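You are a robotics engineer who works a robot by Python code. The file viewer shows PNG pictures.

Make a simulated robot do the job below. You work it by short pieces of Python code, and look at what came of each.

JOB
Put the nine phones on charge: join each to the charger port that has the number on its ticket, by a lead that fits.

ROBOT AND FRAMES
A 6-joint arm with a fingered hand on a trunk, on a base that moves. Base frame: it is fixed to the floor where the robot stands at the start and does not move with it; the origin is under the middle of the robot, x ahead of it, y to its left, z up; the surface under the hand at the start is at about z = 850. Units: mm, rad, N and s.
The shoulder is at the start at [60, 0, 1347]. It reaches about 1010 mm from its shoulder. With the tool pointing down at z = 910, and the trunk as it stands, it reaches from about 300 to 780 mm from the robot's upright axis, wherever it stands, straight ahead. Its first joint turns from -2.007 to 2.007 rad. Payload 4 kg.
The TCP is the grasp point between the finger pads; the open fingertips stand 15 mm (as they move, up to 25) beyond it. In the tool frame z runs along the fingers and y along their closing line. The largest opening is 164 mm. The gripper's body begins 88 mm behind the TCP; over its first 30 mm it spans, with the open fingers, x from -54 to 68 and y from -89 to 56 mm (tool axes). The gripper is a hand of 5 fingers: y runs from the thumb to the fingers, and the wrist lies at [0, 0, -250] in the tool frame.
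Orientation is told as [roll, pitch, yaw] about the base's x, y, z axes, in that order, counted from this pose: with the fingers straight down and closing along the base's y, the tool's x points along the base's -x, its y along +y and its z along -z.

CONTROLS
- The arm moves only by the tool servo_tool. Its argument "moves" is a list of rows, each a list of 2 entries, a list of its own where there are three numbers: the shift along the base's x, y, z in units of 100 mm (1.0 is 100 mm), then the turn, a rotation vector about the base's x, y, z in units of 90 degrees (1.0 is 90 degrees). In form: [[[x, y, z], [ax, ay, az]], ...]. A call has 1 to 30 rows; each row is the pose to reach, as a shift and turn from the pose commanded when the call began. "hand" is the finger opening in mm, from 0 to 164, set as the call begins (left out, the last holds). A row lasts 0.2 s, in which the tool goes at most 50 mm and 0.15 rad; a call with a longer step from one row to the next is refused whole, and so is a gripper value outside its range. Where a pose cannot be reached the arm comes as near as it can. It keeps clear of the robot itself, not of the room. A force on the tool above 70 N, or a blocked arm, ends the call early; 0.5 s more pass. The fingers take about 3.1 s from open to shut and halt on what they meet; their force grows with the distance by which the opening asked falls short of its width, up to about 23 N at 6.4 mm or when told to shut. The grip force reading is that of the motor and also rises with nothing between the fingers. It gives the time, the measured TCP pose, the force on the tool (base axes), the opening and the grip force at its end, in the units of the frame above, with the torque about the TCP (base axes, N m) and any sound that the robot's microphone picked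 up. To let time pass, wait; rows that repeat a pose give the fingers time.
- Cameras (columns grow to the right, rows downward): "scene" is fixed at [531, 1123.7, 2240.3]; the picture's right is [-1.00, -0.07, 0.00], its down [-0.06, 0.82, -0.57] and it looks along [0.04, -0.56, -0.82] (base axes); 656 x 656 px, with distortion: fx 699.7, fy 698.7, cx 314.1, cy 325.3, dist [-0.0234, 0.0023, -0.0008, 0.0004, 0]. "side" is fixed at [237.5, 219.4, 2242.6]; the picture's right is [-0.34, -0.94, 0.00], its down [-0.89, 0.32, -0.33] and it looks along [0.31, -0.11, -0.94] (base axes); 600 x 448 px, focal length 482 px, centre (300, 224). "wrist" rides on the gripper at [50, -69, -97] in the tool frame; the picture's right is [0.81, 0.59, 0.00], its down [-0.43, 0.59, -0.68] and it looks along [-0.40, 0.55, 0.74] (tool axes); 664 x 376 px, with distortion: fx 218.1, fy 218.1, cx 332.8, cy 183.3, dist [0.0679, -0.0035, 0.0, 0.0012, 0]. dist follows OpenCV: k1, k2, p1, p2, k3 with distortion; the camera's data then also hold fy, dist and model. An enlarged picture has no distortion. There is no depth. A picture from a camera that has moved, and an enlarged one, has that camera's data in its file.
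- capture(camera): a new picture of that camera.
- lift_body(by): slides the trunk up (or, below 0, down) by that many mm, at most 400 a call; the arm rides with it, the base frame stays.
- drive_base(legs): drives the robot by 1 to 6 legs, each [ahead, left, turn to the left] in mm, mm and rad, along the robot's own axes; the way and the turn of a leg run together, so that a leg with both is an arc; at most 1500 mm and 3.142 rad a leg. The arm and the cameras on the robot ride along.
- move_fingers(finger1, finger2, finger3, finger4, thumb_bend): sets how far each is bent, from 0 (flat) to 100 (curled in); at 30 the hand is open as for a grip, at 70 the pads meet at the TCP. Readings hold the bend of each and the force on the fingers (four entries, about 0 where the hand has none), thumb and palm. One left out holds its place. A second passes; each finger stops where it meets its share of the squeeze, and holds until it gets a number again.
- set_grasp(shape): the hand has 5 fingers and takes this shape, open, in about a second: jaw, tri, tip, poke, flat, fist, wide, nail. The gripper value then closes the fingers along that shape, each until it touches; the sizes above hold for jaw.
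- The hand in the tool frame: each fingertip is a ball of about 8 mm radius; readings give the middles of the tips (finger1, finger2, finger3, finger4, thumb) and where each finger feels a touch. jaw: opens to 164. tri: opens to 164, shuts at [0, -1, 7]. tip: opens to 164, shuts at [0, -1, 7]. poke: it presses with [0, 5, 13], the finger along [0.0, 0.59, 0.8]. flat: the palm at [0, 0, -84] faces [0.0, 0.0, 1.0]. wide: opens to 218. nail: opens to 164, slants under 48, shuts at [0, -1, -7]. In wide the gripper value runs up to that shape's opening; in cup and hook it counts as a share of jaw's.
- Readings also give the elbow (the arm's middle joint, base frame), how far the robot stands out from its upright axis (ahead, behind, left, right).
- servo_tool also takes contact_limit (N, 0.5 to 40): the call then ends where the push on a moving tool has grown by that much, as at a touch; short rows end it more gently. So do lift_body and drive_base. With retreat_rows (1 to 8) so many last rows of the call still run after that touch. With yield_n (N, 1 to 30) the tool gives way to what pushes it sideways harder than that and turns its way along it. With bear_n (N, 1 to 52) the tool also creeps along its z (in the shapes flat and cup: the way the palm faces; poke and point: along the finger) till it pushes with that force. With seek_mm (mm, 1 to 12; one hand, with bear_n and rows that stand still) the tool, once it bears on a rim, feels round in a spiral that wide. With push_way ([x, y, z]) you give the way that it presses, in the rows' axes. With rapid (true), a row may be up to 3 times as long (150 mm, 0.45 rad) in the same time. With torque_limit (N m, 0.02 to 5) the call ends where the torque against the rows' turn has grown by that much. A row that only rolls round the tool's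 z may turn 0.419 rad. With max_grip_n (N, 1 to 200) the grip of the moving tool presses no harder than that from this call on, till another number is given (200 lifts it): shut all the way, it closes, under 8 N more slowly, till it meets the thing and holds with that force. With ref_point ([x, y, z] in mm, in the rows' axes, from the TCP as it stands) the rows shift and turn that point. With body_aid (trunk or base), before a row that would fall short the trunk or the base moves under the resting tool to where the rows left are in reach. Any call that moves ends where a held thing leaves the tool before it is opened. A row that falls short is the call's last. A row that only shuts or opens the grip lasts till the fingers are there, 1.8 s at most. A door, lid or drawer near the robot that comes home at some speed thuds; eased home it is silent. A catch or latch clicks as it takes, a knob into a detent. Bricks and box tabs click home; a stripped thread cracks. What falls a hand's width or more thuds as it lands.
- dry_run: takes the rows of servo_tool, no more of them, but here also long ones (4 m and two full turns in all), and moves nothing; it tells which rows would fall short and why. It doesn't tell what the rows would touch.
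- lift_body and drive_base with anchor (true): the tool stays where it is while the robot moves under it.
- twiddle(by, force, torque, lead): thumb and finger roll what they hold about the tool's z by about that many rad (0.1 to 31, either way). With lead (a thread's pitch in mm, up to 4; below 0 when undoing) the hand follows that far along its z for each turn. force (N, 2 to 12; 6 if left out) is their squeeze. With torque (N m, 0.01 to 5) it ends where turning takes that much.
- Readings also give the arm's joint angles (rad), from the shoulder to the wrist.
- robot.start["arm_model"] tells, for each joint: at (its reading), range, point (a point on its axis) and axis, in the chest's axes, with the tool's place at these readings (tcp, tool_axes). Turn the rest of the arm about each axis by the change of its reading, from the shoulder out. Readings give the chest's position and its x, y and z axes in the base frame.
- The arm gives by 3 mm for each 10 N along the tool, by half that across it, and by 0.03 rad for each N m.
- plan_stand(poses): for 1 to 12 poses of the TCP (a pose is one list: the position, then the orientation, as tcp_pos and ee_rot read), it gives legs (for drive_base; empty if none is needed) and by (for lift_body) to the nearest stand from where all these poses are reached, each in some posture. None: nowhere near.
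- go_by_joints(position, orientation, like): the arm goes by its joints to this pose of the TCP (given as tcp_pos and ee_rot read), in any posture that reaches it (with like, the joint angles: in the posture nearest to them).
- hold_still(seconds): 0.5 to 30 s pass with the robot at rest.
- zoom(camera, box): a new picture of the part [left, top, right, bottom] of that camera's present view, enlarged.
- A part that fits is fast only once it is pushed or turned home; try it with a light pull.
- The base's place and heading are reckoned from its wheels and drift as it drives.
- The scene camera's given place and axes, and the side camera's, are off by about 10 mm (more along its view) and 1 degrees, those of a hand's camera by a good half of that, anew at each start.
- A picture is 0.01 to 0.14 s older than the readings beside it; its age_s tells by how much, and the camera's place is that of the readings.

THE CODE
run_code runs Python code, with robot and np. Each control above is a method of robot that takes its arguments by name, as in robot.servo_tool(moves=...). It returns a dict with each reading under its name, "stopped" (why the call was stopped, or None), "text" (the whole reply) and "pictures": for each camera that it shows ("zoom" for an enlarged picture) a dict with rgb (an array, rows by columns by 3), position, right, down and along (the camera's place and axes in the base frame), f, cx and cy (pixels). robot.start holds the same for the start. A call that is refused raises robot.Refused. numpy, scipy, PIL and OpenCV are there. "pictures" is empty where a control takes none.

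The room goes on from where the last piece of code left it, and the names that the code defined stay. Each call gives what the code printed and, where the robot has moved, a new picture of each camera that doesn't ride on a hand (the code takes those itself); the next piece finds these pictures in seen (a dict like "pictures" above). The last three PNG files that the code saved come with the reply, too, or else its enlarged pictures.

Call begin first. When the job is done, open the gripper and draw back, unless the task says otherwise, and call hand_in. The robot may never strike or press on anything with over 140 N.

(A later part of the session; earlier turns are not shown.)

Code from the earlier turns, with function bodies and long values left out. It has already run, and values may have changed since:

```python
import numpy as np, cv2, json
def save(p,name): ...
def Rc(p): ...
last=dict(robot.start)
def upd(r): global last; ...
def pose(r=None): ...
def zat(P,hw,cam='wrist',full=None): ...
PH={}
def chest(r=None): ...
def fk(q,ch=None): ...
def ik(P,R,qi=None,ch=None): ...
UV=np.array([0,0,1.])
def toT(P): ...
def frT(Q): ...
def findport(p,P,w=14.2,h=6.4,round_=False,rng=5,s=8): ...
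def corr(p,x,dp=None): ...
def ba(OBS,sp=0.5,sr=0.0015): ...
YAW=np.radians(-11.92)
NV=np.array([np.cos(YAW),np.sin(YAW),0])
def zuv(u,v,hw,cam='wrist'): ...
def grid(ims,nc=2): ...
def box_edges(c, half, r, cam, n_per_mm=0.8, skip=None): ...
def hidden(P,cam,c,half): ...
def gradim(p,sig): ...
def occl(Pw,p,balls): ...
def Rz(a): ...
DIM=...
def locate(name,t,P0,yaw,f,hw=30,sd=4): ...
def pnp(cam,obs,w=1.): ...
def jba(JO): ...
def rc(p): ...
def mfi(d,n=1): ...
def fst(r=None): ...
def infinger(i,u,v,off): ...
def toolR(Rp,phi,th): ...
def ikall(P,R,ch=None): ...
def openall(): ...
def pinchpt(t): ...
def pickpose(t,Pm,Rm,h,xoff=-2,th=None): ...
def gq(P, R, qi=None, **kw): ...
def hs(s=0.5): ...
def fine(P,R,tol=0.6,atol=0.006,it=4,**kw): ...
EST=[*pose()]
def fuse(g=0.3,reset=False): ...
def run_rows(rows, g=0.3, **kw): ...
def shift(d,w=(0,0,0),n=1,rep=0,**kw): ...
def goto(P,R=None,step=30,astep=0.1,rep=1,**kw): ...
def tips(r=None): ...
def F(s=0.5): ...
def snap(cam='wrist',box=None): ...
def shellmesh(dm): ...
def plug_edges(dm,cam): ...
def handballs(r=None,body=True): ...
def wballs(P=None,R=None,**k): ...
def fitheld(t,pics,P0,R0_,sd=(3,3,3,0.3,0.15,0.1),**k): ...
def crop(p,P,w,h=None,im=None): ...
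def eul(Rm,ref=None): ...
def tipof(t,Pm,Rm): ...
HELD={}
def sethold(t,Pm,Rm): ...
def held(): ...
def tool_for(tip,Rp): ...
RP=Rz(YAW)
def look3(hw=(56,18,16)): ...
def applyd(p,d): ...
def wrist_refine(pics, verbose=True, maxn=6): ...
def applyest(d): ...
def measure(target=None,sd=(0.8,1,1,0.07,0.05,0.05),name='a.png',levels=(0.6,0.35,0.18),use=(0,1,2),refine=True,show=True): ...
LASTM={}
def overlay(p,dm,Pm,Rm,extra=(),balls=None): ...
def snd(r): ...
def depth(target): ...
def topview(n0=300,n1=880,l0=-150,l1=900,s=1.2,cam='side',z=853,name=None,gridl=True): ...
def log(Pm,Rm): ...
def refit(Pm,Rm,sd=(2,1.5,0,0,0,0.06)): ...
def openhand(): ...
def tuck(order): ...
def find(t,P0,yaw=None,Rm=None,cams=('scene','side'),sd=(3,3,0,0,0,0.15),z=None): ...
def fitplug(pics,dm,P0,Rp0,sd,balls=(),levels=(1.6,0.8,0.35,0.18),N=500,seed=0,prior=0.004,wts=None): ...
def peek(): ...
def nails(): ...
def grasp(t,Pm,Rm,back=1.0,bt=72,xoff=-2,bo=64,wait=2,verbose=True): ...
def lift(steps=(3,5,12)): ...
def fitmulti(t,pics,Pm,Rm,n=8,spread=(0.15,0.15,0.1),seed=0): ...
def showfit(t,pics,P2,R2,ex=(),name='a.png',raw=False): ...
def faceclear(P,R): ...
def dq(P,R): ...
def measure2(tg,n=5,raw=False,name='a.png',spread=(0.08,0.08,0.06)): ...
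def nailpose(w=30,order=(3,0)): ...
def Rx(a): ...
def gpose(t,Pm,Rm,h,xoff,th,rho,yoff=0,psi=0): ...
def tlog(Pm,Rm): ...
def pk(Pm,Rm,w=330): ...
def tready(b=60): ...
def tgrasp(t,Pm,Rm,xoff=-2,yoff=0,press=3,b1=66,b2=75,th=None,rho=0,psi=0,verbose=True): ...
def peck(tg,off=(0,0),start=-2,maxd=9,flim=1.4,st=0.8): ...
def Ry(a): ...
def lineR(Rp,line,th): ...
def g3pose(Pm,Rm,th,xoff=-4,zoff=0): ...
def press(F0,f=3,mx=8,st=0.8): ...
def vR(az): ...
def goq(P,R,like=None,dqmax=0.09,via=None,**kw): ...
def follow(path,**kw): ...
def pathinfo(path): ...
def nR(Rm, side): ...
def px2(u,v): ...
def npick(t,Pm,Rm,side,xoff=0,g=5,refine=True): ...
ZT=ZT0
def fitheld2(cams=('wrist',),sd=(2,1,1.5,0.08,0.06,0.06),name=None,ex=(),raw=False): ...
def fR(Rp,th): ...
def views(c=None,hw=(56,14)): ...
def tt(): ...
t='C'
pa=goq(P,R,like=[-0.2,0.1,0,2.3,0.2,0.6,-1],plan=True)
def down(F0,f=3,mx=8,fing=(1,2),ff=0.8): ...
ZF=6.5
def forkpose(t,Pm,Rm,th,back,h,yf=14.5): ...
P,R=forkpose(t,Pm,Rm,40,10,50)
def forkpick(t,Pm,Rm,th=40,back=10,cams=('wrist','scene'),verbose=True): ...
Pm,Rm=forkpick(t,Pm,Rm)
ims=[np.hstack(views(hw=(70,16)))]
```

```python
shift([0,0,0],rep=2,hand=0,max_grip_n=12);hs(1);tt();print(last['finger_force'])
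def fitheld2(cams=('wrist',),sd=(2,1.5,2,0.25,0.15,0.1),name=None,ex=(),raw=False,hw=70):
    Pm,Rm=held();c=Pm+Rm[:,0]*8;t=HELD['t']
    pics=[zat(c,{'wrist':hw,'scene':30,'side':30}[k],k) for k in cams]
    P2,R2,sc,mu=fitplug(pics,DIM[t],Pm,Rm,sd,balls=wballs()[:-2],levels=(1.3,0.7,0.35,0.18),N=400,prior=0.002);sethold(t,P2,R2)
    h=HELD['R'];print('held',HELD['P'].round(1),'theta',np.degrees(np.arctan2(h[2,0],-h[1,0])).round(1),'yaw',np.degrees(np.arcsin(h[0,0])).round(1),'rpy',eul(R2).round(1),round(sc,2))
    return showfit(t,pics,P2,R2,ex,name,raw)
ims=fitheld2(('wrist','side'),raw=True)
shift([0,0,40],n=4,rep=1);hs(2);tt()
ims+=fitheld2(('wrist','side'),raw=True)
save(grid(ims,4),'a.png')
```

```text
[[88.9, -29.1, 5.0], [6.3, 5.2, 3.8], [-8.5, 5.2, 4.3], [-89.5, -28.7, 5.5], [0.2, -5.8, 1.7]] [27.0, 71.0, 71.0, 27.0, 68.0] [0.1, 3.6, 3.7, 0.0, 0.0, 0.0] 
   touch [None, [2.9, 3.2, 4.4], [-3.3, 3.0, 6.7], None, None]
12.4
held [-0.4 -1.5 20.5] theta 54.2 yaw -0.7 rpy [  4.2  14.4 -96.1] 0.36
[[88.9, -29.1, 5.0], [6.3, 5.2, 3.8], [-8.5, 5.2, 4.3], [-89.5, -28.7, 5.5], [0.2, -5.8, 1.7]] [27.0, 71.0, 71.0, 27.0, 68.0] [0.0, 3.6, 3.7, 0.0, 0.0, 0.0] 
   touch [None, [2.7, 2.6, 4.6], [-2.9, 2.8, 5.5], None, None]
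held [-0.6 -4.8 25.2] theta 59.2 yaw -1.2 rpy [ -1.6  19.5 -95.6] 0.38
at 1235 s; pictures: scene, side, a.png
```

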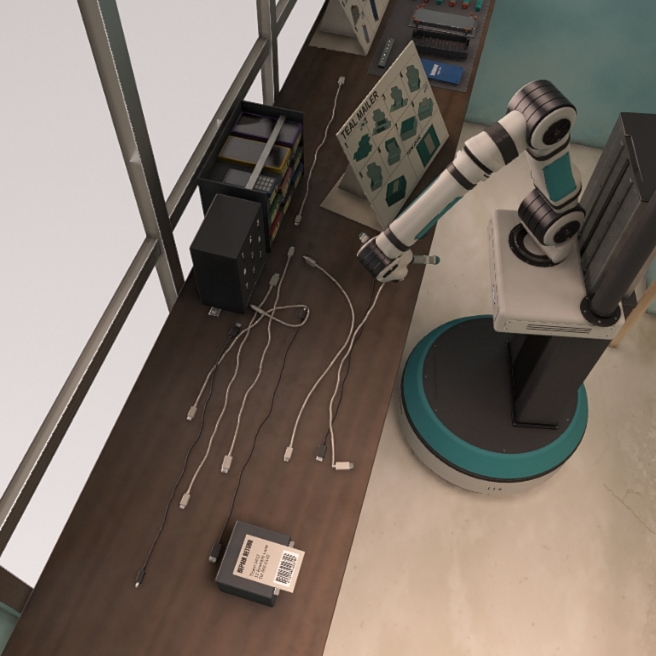

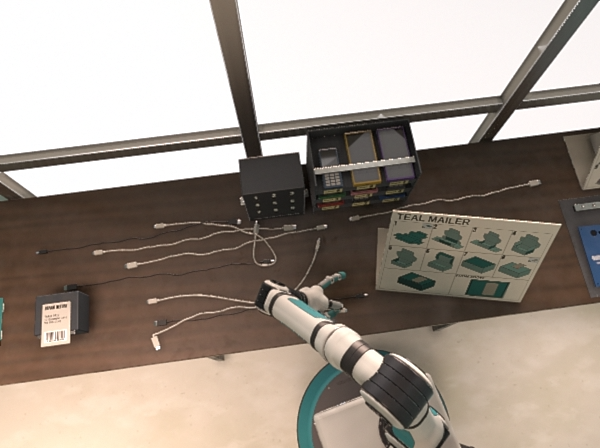

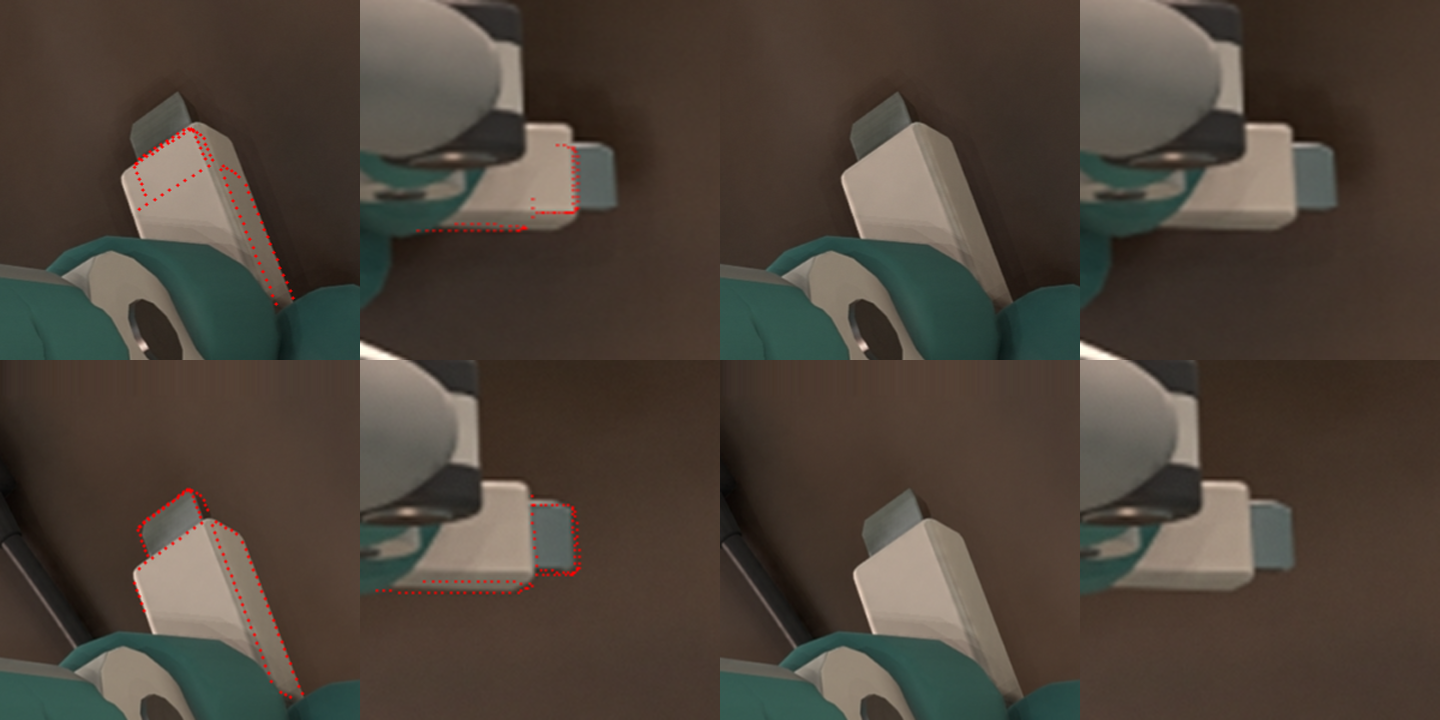

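```python
SIGN=np.array([[579,-21,1113],[486,-431,1112],[339,-395,852],[433,13,852]],float)
_u=np.linspace(0,1,25);SP=np.array([frT((SIGN[3]*(1-a)+SIGN[2]*a)*(1-b)+(SIGN[0]*(1-a)+SIGN[1]*a)*b) for a in np.linspace(0,1,40) for b in _u])
def armballs(P,R,q=None):
    q=ik(P,R,q)[0];pts=fk(q)[2];e,w=pts[3],pts[5]
    return [(w+(e-w)*u,45+20*u) for u in np.linspace(0.1,1,8)]+[(w,58)],q
def clear(path,q=None,verbose=True):
    m=[999,999,999]
    for P,R in path:
        ab,q=armballs(P,R,q);B=wballs(P,R)+ab;C=np.array([c for c,r in B]);rr=np.array([r for c,r in B]);T=np.array([toT(c) for c in C])
        m[0]=min(m[0],(np.linalg.norm(C[:,None]-SP[None],axis=2).min(1)-rr).min());m[1]=min(m[1],(T[:,2]-rr-850).min())
        d=np.linalg.norm(np.maximum(np.c_[693.5-T[:,0],np.maximum(T[:,1]-357,-132-T[:,1]),T[:,2]-1063],0),axis=1)-rr;m[2]=min(m[2],d.min())
    if verbose: print('clear sign/table/faces',np.round(m),'q',q.round(2))
    return m
tg=PH[7];P,R=tool_for(tg-30*NV+10*UV,RP);print([np.round(q,2).tolist() for q in ikall(P,R)])
P1,R1=tool_for(frT([560,170,950]),RP@Rz(-0.3))
pa=goq(P1,R1,like=[-0.2,0.3,0,2.2,-1.5,0.5,-1.2],plan=True);pathinfo(pa);clear(pa)
follow(pa);tt()
pa=goq(P,R,plan=True);pathinfo(pa);clear(pa)
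save(np.hstack(fitheld2(('wrist','scene','side'))),'a.png')
```

```text
[[-0.06, 0.25, 0.0, 2.37, -2.69, 0.54, -0.22], [-0.06, 0.25, 0.0, 2.37, 0.45, -0.54, 2.92]]
14 n 395.0 519.0 l 123.0 182.0 z 924.0 959.0
clear sign/table/faces [ 58.  58. 106.] q [-0.53  0.12  0.    2.41 -1.65  0.84 -0.7 ]
[[88.9, -29.1, 5.0], [6.3, 5.2, 3.8], [-7.0, 4.8, 4.0], [-88.3, -30.1, 5.3], [0.2, -5.8, 1.7]] [27.0, 71.0, 71.0, 28.0, 68.0] [0.0, 3.7, 3.5, 0.0, 0.0, 0.1] 
   touch [None, [3.1, 1.5, 6.4], [-3.4, 3.2, 6.6], None, None]
12 n 533.0 620.0 l 107.0 179.0 z 921.0 960.0
clear sign/table/faces [53. 44. 42.] q [-0.06  0.25  0.    2.37 -2.69  0.54 -0.22]
held [-0.3 -3.4 25.8] theta 61.7 yaw 0.7 rpy [ -4.7   2.4 -19.1] 0.51
at 1243 s; pictures: scene, side, a.png
```

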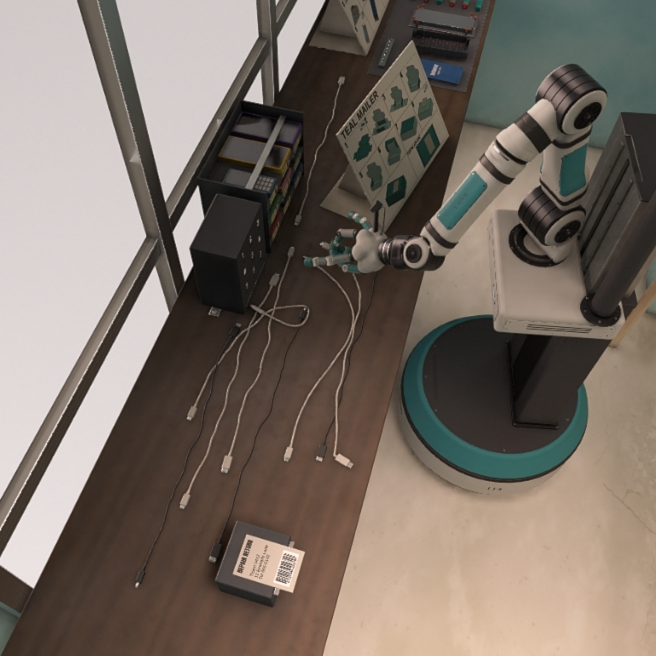

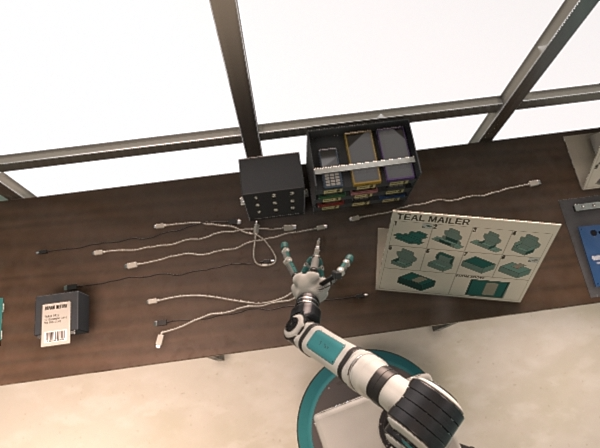

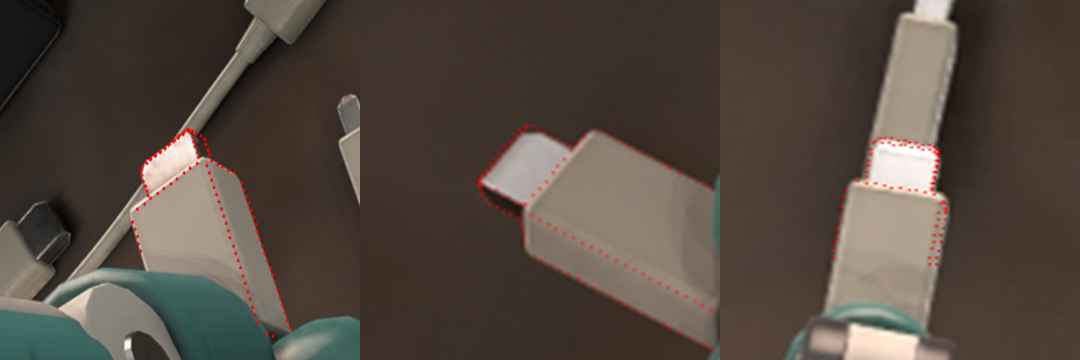

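```python
P,R=tool_for(tg-20*NV+3*UV,RP);pa=goq(P,R,plan=True);clear(pa);follow(pa);hs(1)
def meas(tg,cams=('wrist','scene','side'),sd=(0.8,0.8,0.8,0.06,0.04,0.03),ref=True,raw=False,verbose=True):
    if ref: applyest(wrist_refine(None,verbose))
    Pm,Rm=held();t=HELD['t'];c=Pm+Rm[:,0]*10
    pics=[zat(c,{'wrist':56,'scene':24,'side':24}[k],k) for k in cams]
    P2,R2,sc,mu=fitplug(pics,DIM[t],Pm,Rm,sd,balls=wballs()[:-2],levels=(0.7,0.4,0.25,0.18),N=400,prior=0.001);sethold(t,P2,R2)
    print('tip',depth(tg).round(2),'rpy',eul(R2).round(1),'sc',round(sc,2),'held',HELD['P'].round(1));LASTM.update(pics=pics,P=P2,R=R2,sc=sc)
    return showfit(t,pics,P2,R2,[tg],None,raw)
ims=meas(tg)
P,R=tool_for(tg-3*NV,RP);goto(P,R,step=6,astep=0.03,g=0.1);hs(1)
ims+=meas(tg)
save(grid(ims,3),'a.png')
```

```text
no ik 4.295244639961094 [-0.03  0.3   0.    2.36 -2.86  0.61 -0.02]
Traceback (most recent call last):
  File "code107", line 2, in <module>
    P,R=tool_for(tg-20*NV+3*UV,RP);pa=goq(P,R,plan=True);clear(pa);follow(pa);hs(1)
                                                         ~~~~~^^^^
  File "code106", line 9, in clear
    for P,R in path:
               ^^^^
TypeError: 'NoneType' object is not iterable
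at 1243 s; pictures: none, as the robot has not moved
```

```python
P,R=tool_for(tg+7*NV,RP);cp,cR=chest()
for dz in(0,-60,-120,-180):
    q,e=ik(P,R,[-0.06,0.25,0,2.37,-2.5,0.5,-0.3],ch=(cp+[0,0,dz],cR));print(dz,q.round(2),round(e,1))
r=upd(robot.lift_body(by=-150,anchor=True));fuse(reset=True);print(r['stopped'],r['chest position'],r['joint angles']);tt()
def meas(tg,cams=('wrist','scene','side'),sd=(0.8,0.8,0.8,0.06,0.04,0.03),ref=True,raw=False,verbose=True):
    if ref: applyest(wrist_refine(None,verbose))
    Pm,Rm=held();t=HELD['t'];c=Pm+Rm[:,0]*10
    pics=[zat(c,{'wrist':56,'scene':24,'side':24}[k],k) for k in cams]
    P2,R2,sc,mu=fitplug(pics,DIM[t],Pm,Rm,sd,balls=wballs()[:-2],levels=(0.7,0.4,0.25,0.18),N=400,prior=0.001);sethold(t,P2,R2)
    print('tip',depth(tg).round(2),'rpy',eul(R2).round(1),'sc',round(sc,2),'held',HELD['P'].round(1));LASTM.update(pics=pics,P=P2,R=R2,sc=sc)
    return showfit(t,pics,P2,R2,[tg],None,raw)
P,R=tool_for(tg-20*NV+3*UV,RP);pa=goq(P,R,plan=True);clear(pa);follow(pa);hs(1)
ims=meas(tg)
P,R=tool_for(tg-3*NV,RP);goto(P,R,step=6,astep=0.03,g=0.1);hs(1)
ims+=meas(tg)
save(grid(ims,3),'a.png')
```

```text
0 [-0.01  0.36  0.    2.28 -2.86  0.59 -0.03] 5.3
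-60 [ 0.    0.21  0.    2.28 -2.86  0.44 -0.06] 0.8
-120 [ 0.01  0.08  0.    2.25 -2.74  0.28 -0.2 ] 0.0
-180 [ 0.01 -0.03  0.    2.19 -2.3   0.15 -0.64] 0.0
None [0.7, 0.5, 898.9] [-0.536, -0.183, 0.0, 2.272, -1.276, 0.89, -1.26]
[[88.9, -29.1, 5.0], [6.3, 5.2, 3.8], [-7.7, 5.2, 4.0], [-88.3, -30.1, 5.3], [0.2, -5.8, 1.7]] [27.0, 71.0, 71.0, 28.0, 68.0] [0.0, 3.6, 3.5, 0.1, 0.0, 0.0] 
   touch [None, [3.6, 1.5, 5.4], [-2.7, 3.2, 6.3], None, None]
clear sign/table/faces [50. 33. 34.] q [-0.01 -0.05  0.    2.3  -2.54  0.22 -0.39]
follow err 4.4 time: 1251.6
tcp_pos: [640.9, -30.0, 914.4]
ee_rot: [-1.081, -0.116, 1.377]
wrist_force: [0.3, 0.4, 0.0]
ft_torque: [0.0, 0.0, -0.01]
grip_width: 11.9
ports [('p', 7), ('p', 3), ('c', 6), ('c', 5), ('c', 4)] corr [-2.01 -1.03 -0.1 ] [ 0.6  1.2 -0.6] res [ 0.   0.1  0.  -0.  -0.   0.  -0.  -0.   0.   0. ]
tip [-18.19  -3.57   1.36] rpy [1.3 2.3 0.5] sc 0.46 held [-0.5 -2.7 27.1]
ports [('p', 3), ('c', 6), ('c', 5), ('c', 4)] corr [ 0.4   0.81 -0.27] [ 0.1  0.3 -1. ] res [-0.   0.  -0.  -0.   0.  -0.1 -0.   0. ]
tip [-1.06  3.83 -4.73] rpy [3.6 3.1 2.2] sc 0.13 held [-2.4 -0.2 30.1]
at 1265 s; pictures: scene, side, a.png
```

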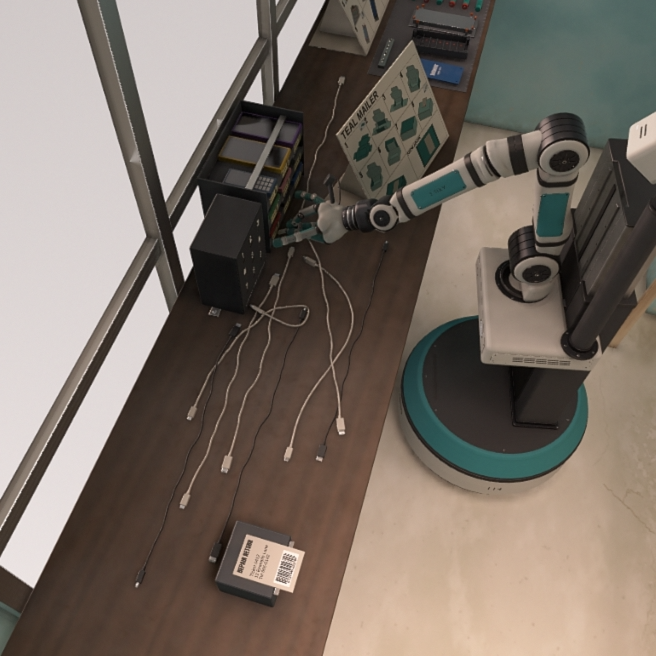

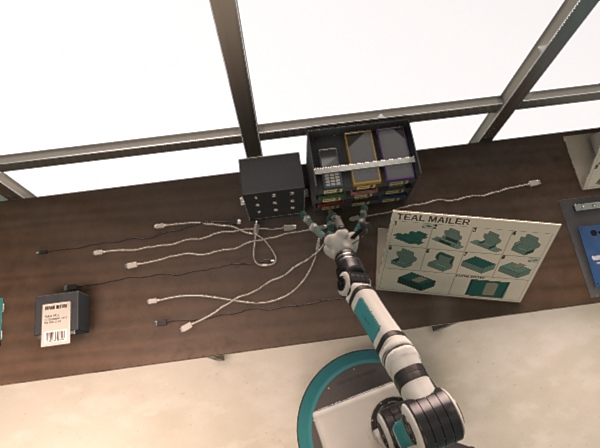

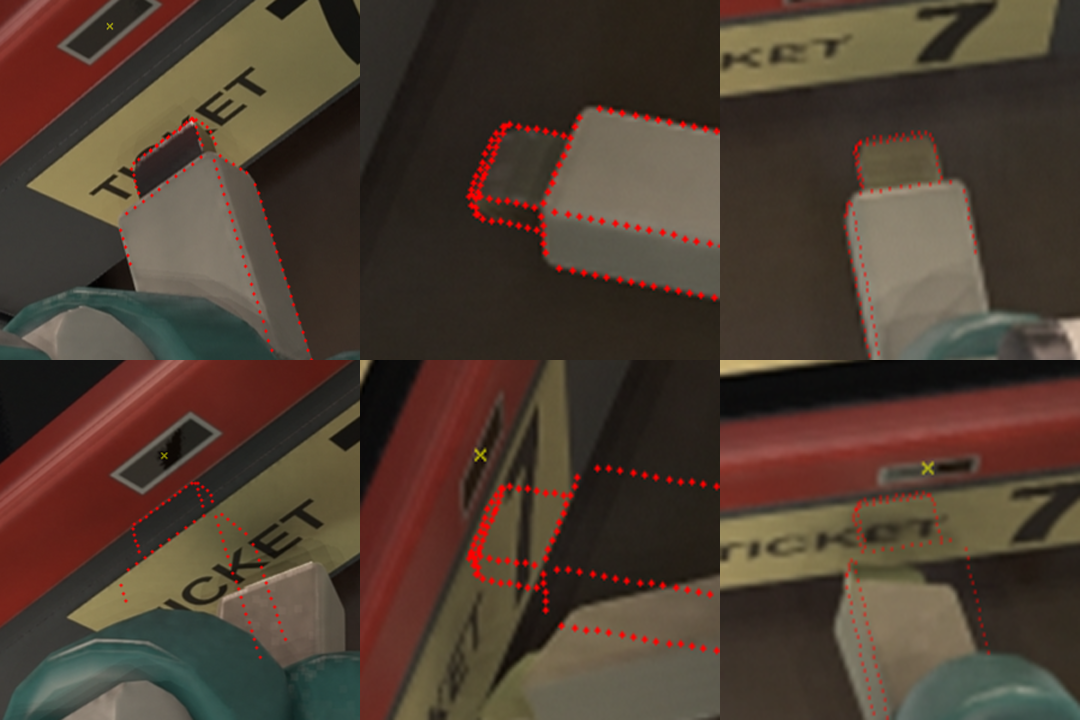

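```python
tt();print(last['joint angles'],toT(pose()[0]),toT(EST[0]),last['wrist_force'])
c=EST[0]+EST[1]@[0,0,18]
a=[cv2.resize(zat(c,20,'scene')['rgb'],(440,440)),cv2.resize(zat(c,20,'side')['rgb'],(589,440))]
shift(-NV*25,n=3,rep=1);hs(1);tt()
c=EST[0]+EST[1]@[0,0,18]
b=[cv2.resize(zat(c,20,'scene')['rgb'],(440,440)),cv2.resize(zat(c,60)['rgb'],(589,440))]
save(np.vstack([np.hstack(a),np.hstack(b)]),'a.png')
```

```text
[[88.9, -29.1, 5.0], [7.0, 2.8, 10.0], [-6.9, 4.4, 9.5], [-88.8, -28.6, 5.2], [-0.4, -4.8, 7.5]] [27.0, 67.0, 66.0, 27.0, 70.0] [0.0, 0.1, 0.0, 0.0, 0.1, 0.1] 
   touch None
[-0.017, -0.002, 0.0, 2.276, -2.574, 0.29, -0.37] [646.75 108.42 911.9 ] [646.41 107.1  910.88] [0.6, 0.3, -0.1]
[[88.9, -29.1, 5.0], [7.0, 2.8, 10.0], [-6.9, 4.4, 9.5], [-88.8, -28.6, 5.2], [-0.4, -4.8, 7.5]] [27.0, 67.0, 66.0, 27.0, 70.0] [0.0, 0.0, 0.0, 0.1, 0.0, 0.1] 
   touch None
at 1272 s; pictures: scene, side, a.png
```

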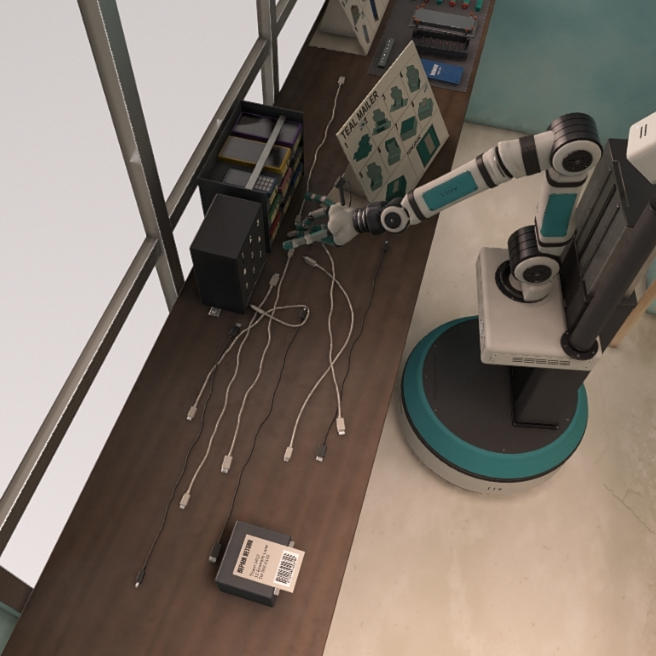

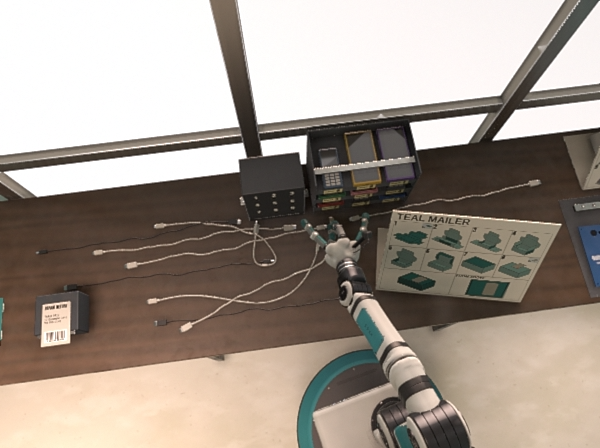

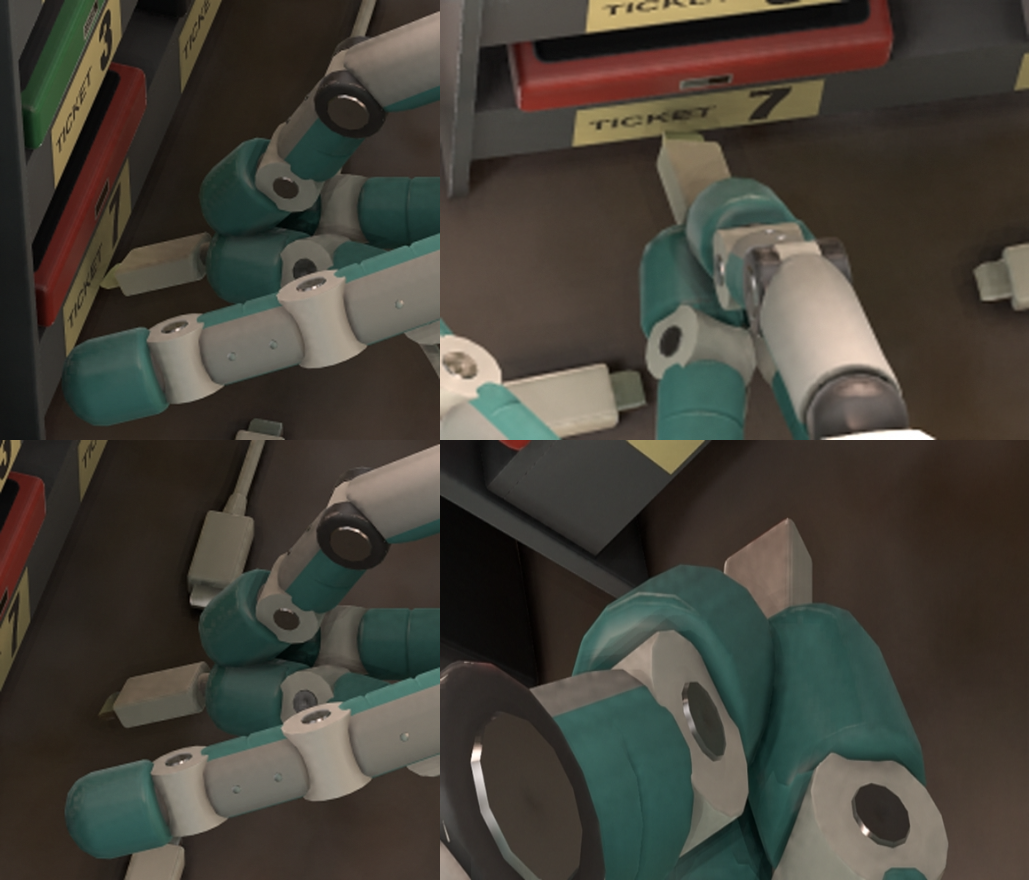

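```python
HELD.clear();R=fR(RP,40)
pa=goq(frT([585,110,905]),R,plan=True);clear(pa);follow(pa);print(last['joint angles'])
goto(frT([578,110,885]),R,step=8);goto(frT([562,110,871]),R,step=6);hs()
shift([0,0,0],rep=2,hand=30,max_grip_n=5);hs();shift([0,0,25],n=2,rep=1);hs()
t='C';Pm,Rm,ims=find(t,frT([585,110,854]),yaw=YAW,cams=('wrist','side'),sd=(6,5,0,0,0,0.2));save(grid(ims,2),'b.png');save(np.hstack(views(Pm,hw=(70,16))),'a.png')
```

```text
clear sign/table/faces [27. 31. 31.] q [-0.05 -0.1   0.    2.16 -0.41  0.43 -2.56]
[-0.052, -0.101, 0.0, 2.157, -0.396, 0.44, -2.574]
find C [583.45 107.41 853.5 ] [0.  0.  4.6] 0.56
at 1287 s; pictures: scene, side, b.png, a.png
```

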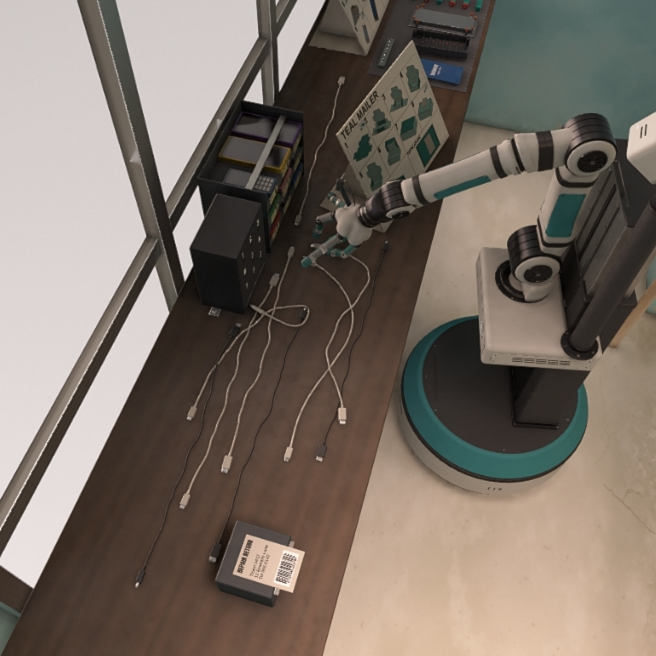

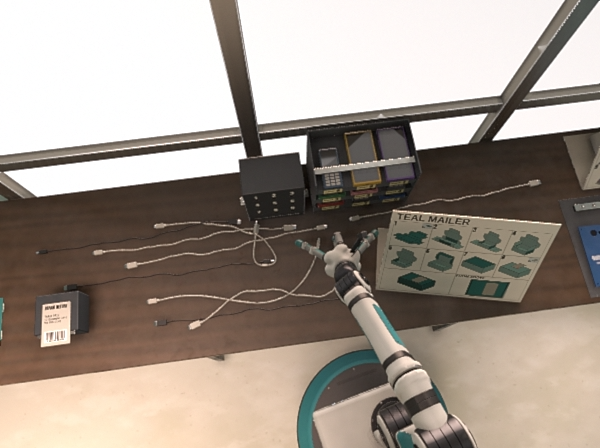

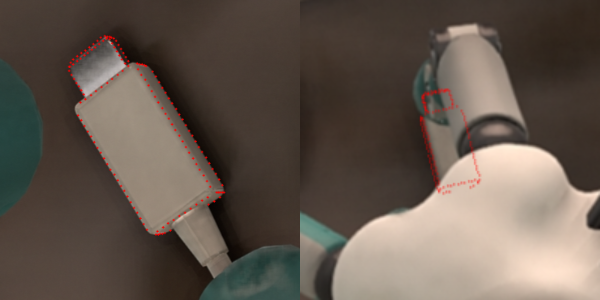

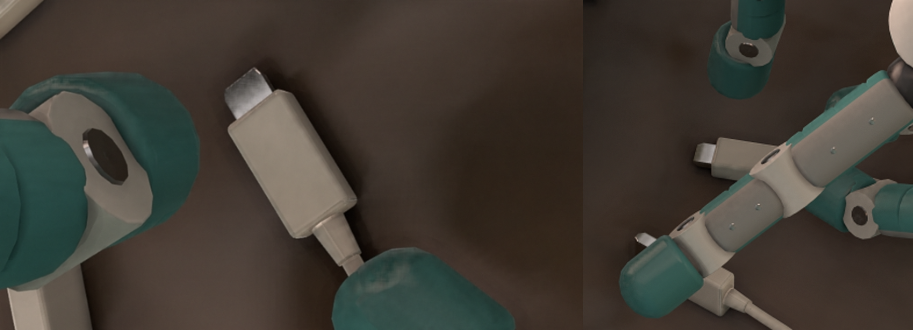

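```python
Pm,Rm=forkpick(t,Pm,Rm,th=36,cams=('wrist',))
shift([0,0,45],n=4,rep=1);hs();tt()
ims=fitheld2(('wrist','side'),sd=(2,1,1.5,0.2,0.12,0.06))
for k in range(2):
    hs(10);tt();ims+=fitheld2(('wrist','side'),sd=(1,0.6,1,0.1,0.06,0.04))
save(grid([ims[i] for i in(0,2,4,1,3,5)],3),'a.png')
```

```text
find C [583.72 107.96 853.5 ] [0.  0.  4.4] 0.55
b [65.0, 66.0, 65.0] f [1.6, 1.3, 0.0] tips [[-21.5, -10.4, 3.6], [-21.5, 9.5, 4.3], [3.5, 0.1, 22.9]] touch [[-24.6, -10.0, -4.0], [-24.9, 9.1, -4.6], None] F [-0.1 -0.5  2.6]
b [67.0, 67.0, 66.0] f [1.6, 1.8, 0.1] tips [[-20.1, -9.7, 4.4], [-20.4, 7.8, 4.1], [1.9, 0.1, 21.6]] touch [[-22.9, -8.0, -3.8], [-24.0, 7.8, -4.8], None] F [0.3 0.2 2.8]
b [70.0, 70.0, 67.0] f [1.4, 1.4, 0.0] tips [[-17.3, -8.9, 5.0], [-18.1, 7.5, 5.4], [-3.9, 0.0, 16.0]] touch [[-18.1, -4.8, 0.2], [-16.9, 3.5, -0.0], None] F [ 0.2 -0.2  0.8]
b [70.0, 70.0, 67.0] f [1.9, 2.6, 0.0] tips [[-16.7, -6.7, 6.2], [-17.1, 7.6, 5.4], [-3.9, 0.2, 14.6]] touch [[-17.4, -4.0, -0.3], [-17.6, 4.9, -1.3], None] F [-0.3  0.7  2.8]
[[92.5, -30.2, 3.0], [8.2, 7.5, 5.0], [-6.9, 7.4, 5.3], [-92.2, -30.1, 2.9], [-0.3, -9.9, 4.3]] [24.0, 70.0, 70.0, 24.0, 67.0] [0.1, 0.6, 0.6, 0.0, 0.0, 0.0] 
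   touch [None, [2.6, 7.1, 9.0], [-2.0, 6.6, 9.2], None, None]
held [ 1.2 -2.5 19.3] theta 51.9 yaw -1.5 rpy [21.1 15.9  6.1] 0.26
[[92.5, -30.2, 3.0], [8.2, 7.5, 5.0], [-6.9, 7.4, 5.3], [-92.2, -30.1, 2.9], [-0.3, -9.9, 4.3]] [24.0, 70.0, 70.0, 24.0, 67.0] [0.0, 0.5, 0.5, 0.0, 0.0, 0.0] 
   touch [None, [2.1, 7.0, 9.0], [-2.2, 7.9, 9.3], None, None]
held [ 1.1 -3.2 20.4] theta 54.5 yaw -1.9 rpy [21.4 18.5  6.5] 0.28
[[92.5, -30.2, 3.0], [8.2, 7.5, 5.0], [-6.9, 7.4, 5.3], [-92.2, -30.1, 2.9], [-0.3, -9.9, 4.3]] [24.0, 70.0, 70.0, 24.0, 67.0] [0.0, 0.6, 0.5, 0.0, 0.0, 0.0] 
   touch [None, [2.6, 6.8, 9.7], [-2.4, 7.3, 9.0], None, None]
held [ 0.8 -3.3 21.7] theta 61.5 yaw -4.8 rpy [22.6 25.4  9.8] 0.26
at 1339 s; pictures: scene, side, a.png
```

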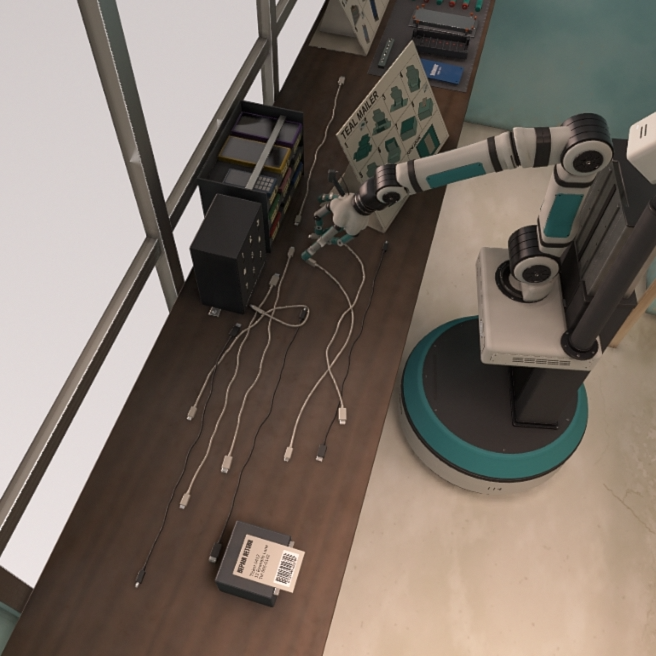

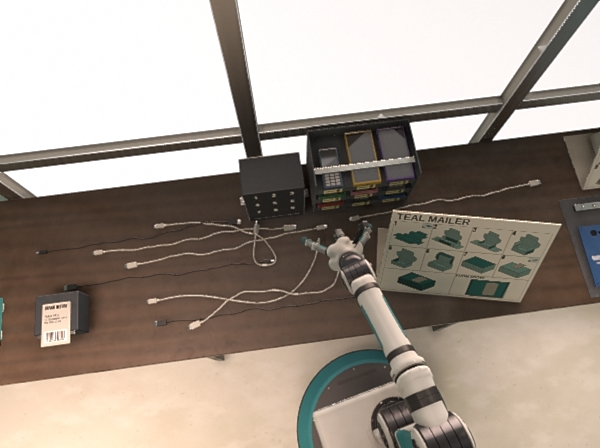

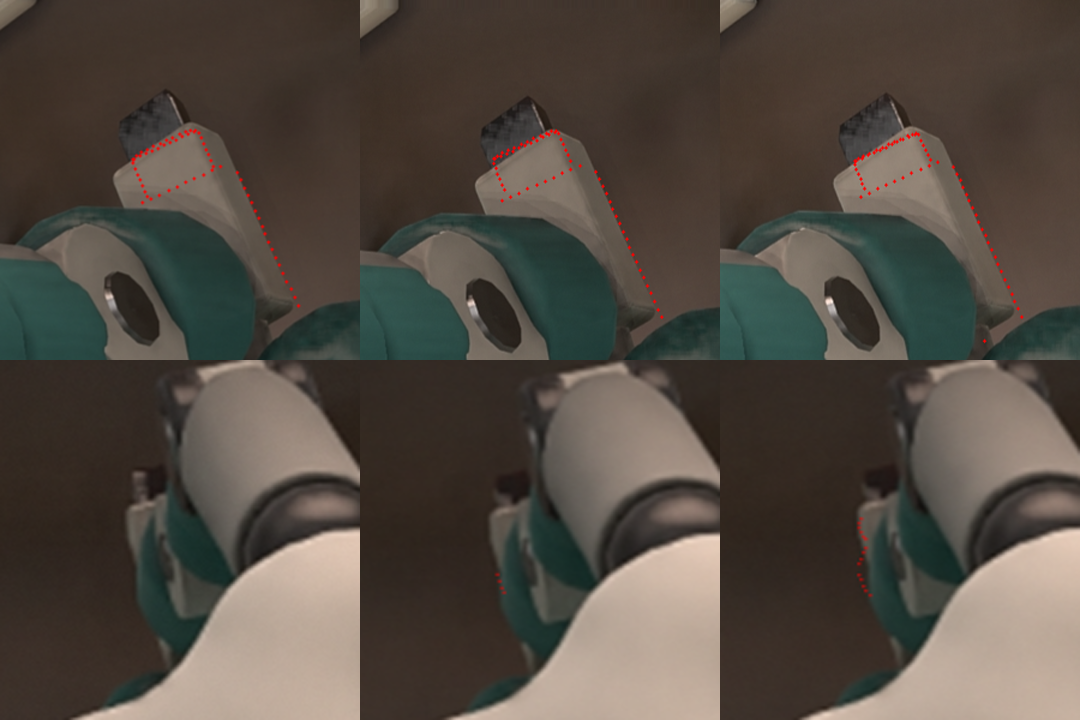

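```python
def forkguess(t,th,d,roll=0,yaw=0,c=(0,7,9)):
    Rl=fR(np.eye(3),th).T@Rz(np.radians(yaw))@Rx(np.radians(roll))
    return np.array(c)+Rl[:,0]*(d+DIM[t]['L']/2),Rl
def fitfork(t,cams=('wrist','scene','side'),ths=(40,55,70),ds=(6,9.5),rolls=(0,),name=None,raw=False,ex=()):
    c=EST[0]+EST[1]@[0,-10,28];pics=[zat(c,{'wrist':70,'scene':28,'side':28}[k],k) for k in cams];bl=wballs()[:-2];res=[]
    for th in ths:
        for d in ds:
            for ro in rolls:
                p,r=forkguess(t,th,d,ro)
                P2,R2,sc,mu=fitplug(pics,DIM[t],EST[0]+EST[1]@p,EST[1]@r,(1.3,1.2,1.5,0.25,0.1,0.08),balls=bl,levels=(1.0,0.5,0.25),N=160,prior=0.002);res.append((sc,P2,R2))
    res.sort(key=lambda x:-x[0]);print([round(s,2) for s,_,_ in res])
    P2,R2,sc,mu=fitplug(pics,DIM[t],res[0][1],res[0][2],(0.6,0.6,0.7,0.07,0.04,0.03),balls=bl,levels=(0.4,0.25,0.18),N=350,prior=0.001);sethold(t,P2,R2)
    hinfo(sc);return showfit(t,pics,P2,R2,ex,name,raw)
def hinfo(sc=0):
    h=HELD['R'];th=np.degrees(np.arctan2(h[2,0],-h[1,0]));l=fR(np.eye(3),th)@h
    print('held',HELD['P'].round(1),'rear',(HELD['P']-h[:,0]*DIM[HELD['t']]['L']/2).round(1),'theta',th.round(1),'rel rpy',eul(l,np.eye(3)).round(1),'world',eul(held()[1]).round(1),round(sc,2))
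pa=goq(frT([600,120,925]),fR(RP,45),plan=True);clear(pa);follow(pa);hs();print(last['joint angles'])
ims=fitfork(t);save(np.hstack(ims),'a.png')
tg=PH[7];P,R=tool_for(tg+7*NV,RP);print(dq(P,R));clear([(P,R)])
```

```text
clear sign/table/faces [52. 44. 61.] q [-0.08 -0.1   0.    2.15 -0.57  0.38 -2.4 ]
[-0.072, -0.106, 0.0, 2.157, -0.56, 0.375, -2.409]
[0.37, 0.37, 0.35, 0.35, 0.25, 0.11]
held [ 0.3 -5.9 24.6] rear [ 0.3  1.5 15.1] theta 52.1 rel rpy [-3.4  0.   0.1] world [-3.2  7.1 -0. ] 0.34
(array([-0.  ,  0.03,  0.  ,  2.11, -0.94,  0.17, -2.03]), 0.0)
clear sign/table/faces [68. 40.  5.] q [-0.    0.03  0.    2.11 -0.94  0.17 -2.03]
at 1346 s; pictures: scene, side, a.png
```

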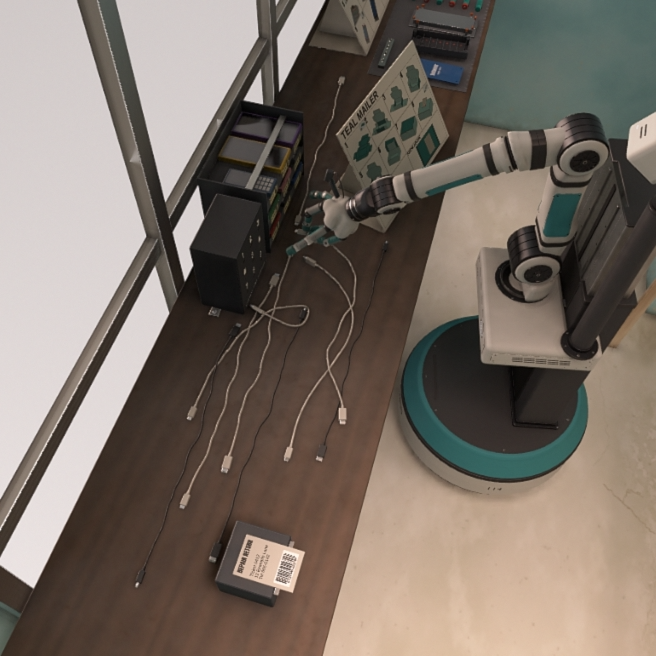

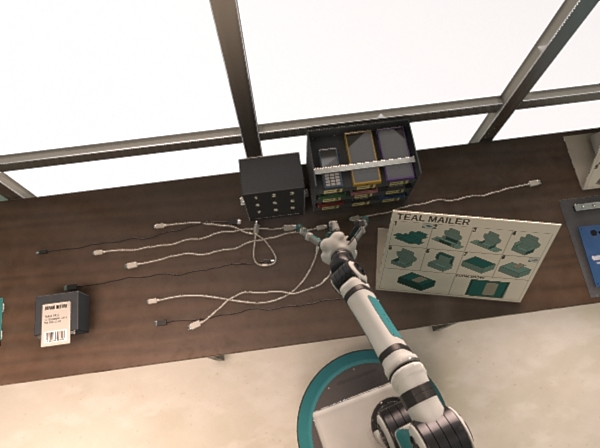

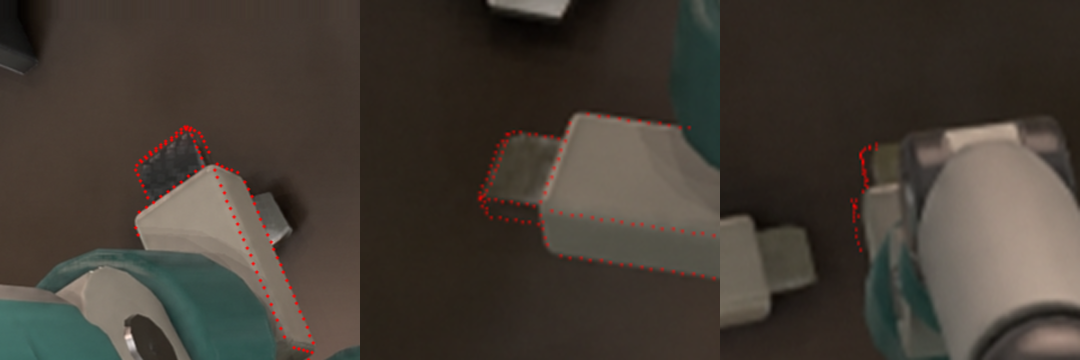

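```python
P,R=tool_for(tg-16*NV+1*UV,RP);pa=goq(P,R,plan=True,dqmax=0.06);follow(pa);hs(1)
ims=meas(tg)
P,R=tool_for(tg-2.5*NV,RP);goto(P,R,step=4,astep=0.02,g=0.1);hs(1)
ims+=meas(tg);tt();print(last['joint angles'])
save(grid(ims,3),'a.png')
```

```text
ports [('p', 7), ('p', 3), ('c', 6), ('c', 5), ('c', 4)] corr [-0.02 -1.67 -0.15] [ 0.3 -0.   0.3] res [ 0.  -0.   0.  -0.   0.  -0.  -0.1 -0.   0.   0. ]
tip [-14.91  -0.99  -1.5 ] rpy [ 0.5  0.3 -0.5] sc 0.45 held [-0.3 -4.5 26.7]
ports [('p', 3), ('c', 6), ('c', 5), ('c', 4)] corr [ 0.37 -0.65 -0.  ] [ 1.8 -0.1 -0.2] res [-0. -0.  0.  0.  0. -0. -0.  0.]
tip [-2.06 -0.89 -0.69] rpy [ 0.8  0.4 -0.4] sc 0.39 held [-0.1 -4.2 27.1]
[[92.5, -30.2, 3.0], [7.6, 6.7, 5.6], [-6.9, 7.4, 5.3], [-92.2, -30.1, 2.9], [-0.3, -9.9, 4.3]] [24.0, 70.0, 70.0, 24.0, 67.0] [0.0, 0.6, 0.4, 0.0, 0.0, 0.0] 
   touch [None, [3.0, 6.8, 8.9], [-1.1, 6.7, 9.1], None, None]
[-0.003, -0.002, 0.0, 2.142, -0.953, 0.157, -2.028]
at 1363 s; pictures: scene, side, a.png
```

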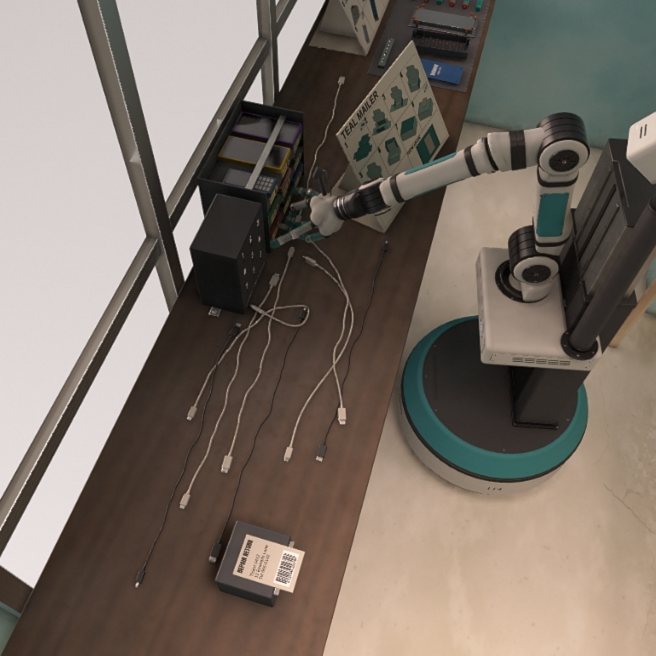

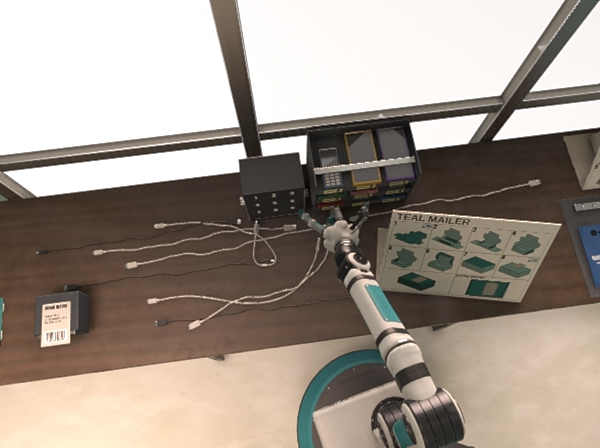

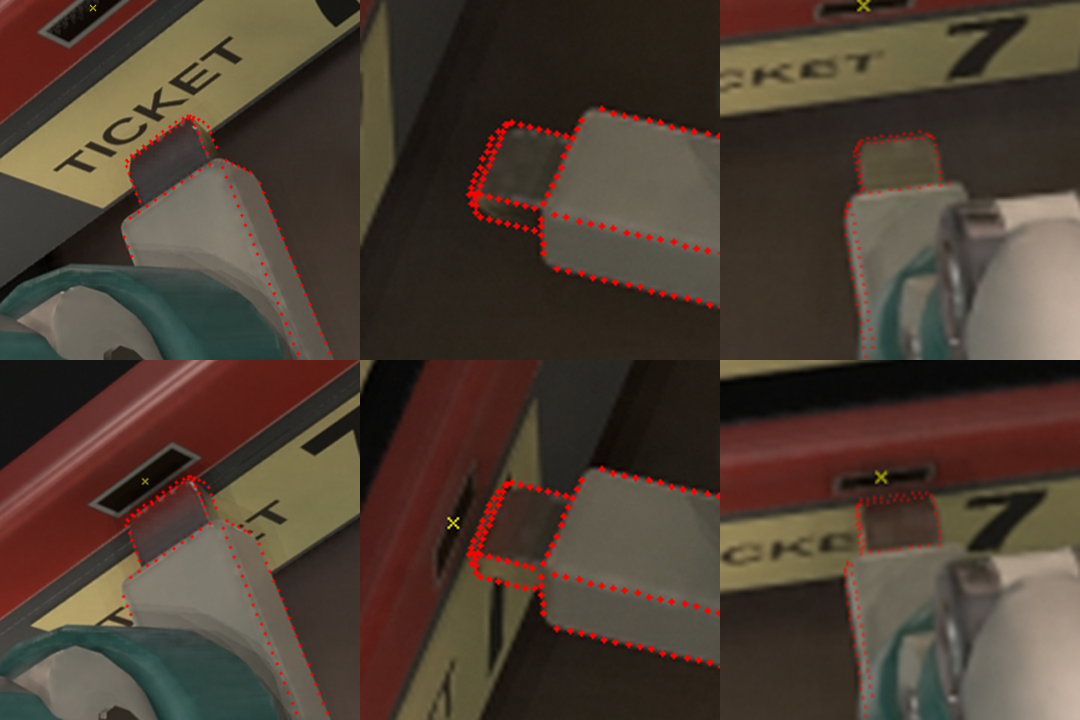

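```python
d=depth(tg);shift(frT([0.8,-d[1],-d[2]+0.1]),rep=1,g=0.0);F0=F(0.7)
ims=meas(tg,cams=('wrist','scene'))
d=depth(tg)
if np.abs(d[1:]).max()>0.35: shift(frT([0,-d[1],-d[2]]),rep=1,g=0.0)
for k in range(9):
    r=shift(NV*1.5,rep=1,g=0.0);Fm=toT(F(0.5)-F0);print(round(depth(tg)[0],1),Fm.round(1),last['finger forces'],snd(r),snd(last),r['stopped'])
    if k in(2,4): 
        z=zat(tg-8*NV,24,'scene');ims.append(cv2.resize(crop(z,tg-12*NV,330),(360,360)))
    if r['stopped'] or Fm[0]<-7: break
tt();z=zat(tg-8*NV,24,'scene');ims.append(cv2.resize(crop(z,tg-12*NV,330),(360,360)));z=zat(tg-8*NV,56);ims.append(cv2.resize(crop(z,tg-8*NV,360),(360,360)))
save(grid((ims+[ims[0]*0]*6)[:6],3),'a.png')
```

```text
ports [('p', 3), ('c', 6), ('c', 5), ('c', 4)] corr [ 0.03  0.32 -0.39] [-0.1  0.2 -0.6] res [ 0.  0. -0. -0. -0. -0.  0.  0.]
tip [-1.19  0.13 -2.13] rpy [-1.1  2.3 -0.7] sc 0.4 held [ 0.  -3.2 27.9]
0.3 [-0.1  0.5  0. ] [0.0, 0.6, 0.5, 0.0, 0.0, 0.0] [] [] None
1.8 [-1.1  0.2 -0.1] [0.1, 0.9, 0.7, 0.0, 0.1, 0.1] [] [] None
3.3 [-1.9  0.1  0.1] [0.0, 0.9, 0.7, 0.0, 0.0, 0.0] [] [] None
4.8 [-3.   0.2  0.4] [0.1, 1.7, 1.2, 0.1, 0.0, 0.0] [] [] None
6.3 [-1.   0.3  0.2] [0.1, 2.2, 2.0, 0.0, 0.1, 0.0] [] [] None
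7.8 [-3.3  0.5  0.4] [0.0, 2.1, 4.3, 0.0, 0.0, 0.0] [] [] None
9.3 [-6.4 -0.2  0.6] [0.0, 5.1, 4.4, 0.1, 0.0, 0.0] [] [] None
7.1 [-7.6  0.5  0.2] [0.1, 5.1, 5.5, 0.0, 0.1, 0.0] [] [] None
[[92.5, -30.2, 3.0], [8.1, 8.7, 5.0], [-8.0, 8.5, 5.7], [-92.2, -30.1, 2.9], [-0.3, -9.9, 4.3]] [24.0, 69.0, 69.0, 24.0, 67.0] [0.1, 5.1, 5.5, 0.0, 0.1, 0.0] 
   touch [None, [6.2, 9.3, 13.7], [-4.9, 7.8, 13.8], None, None]
at 1385 s; pictures: scene, side, a.png
```

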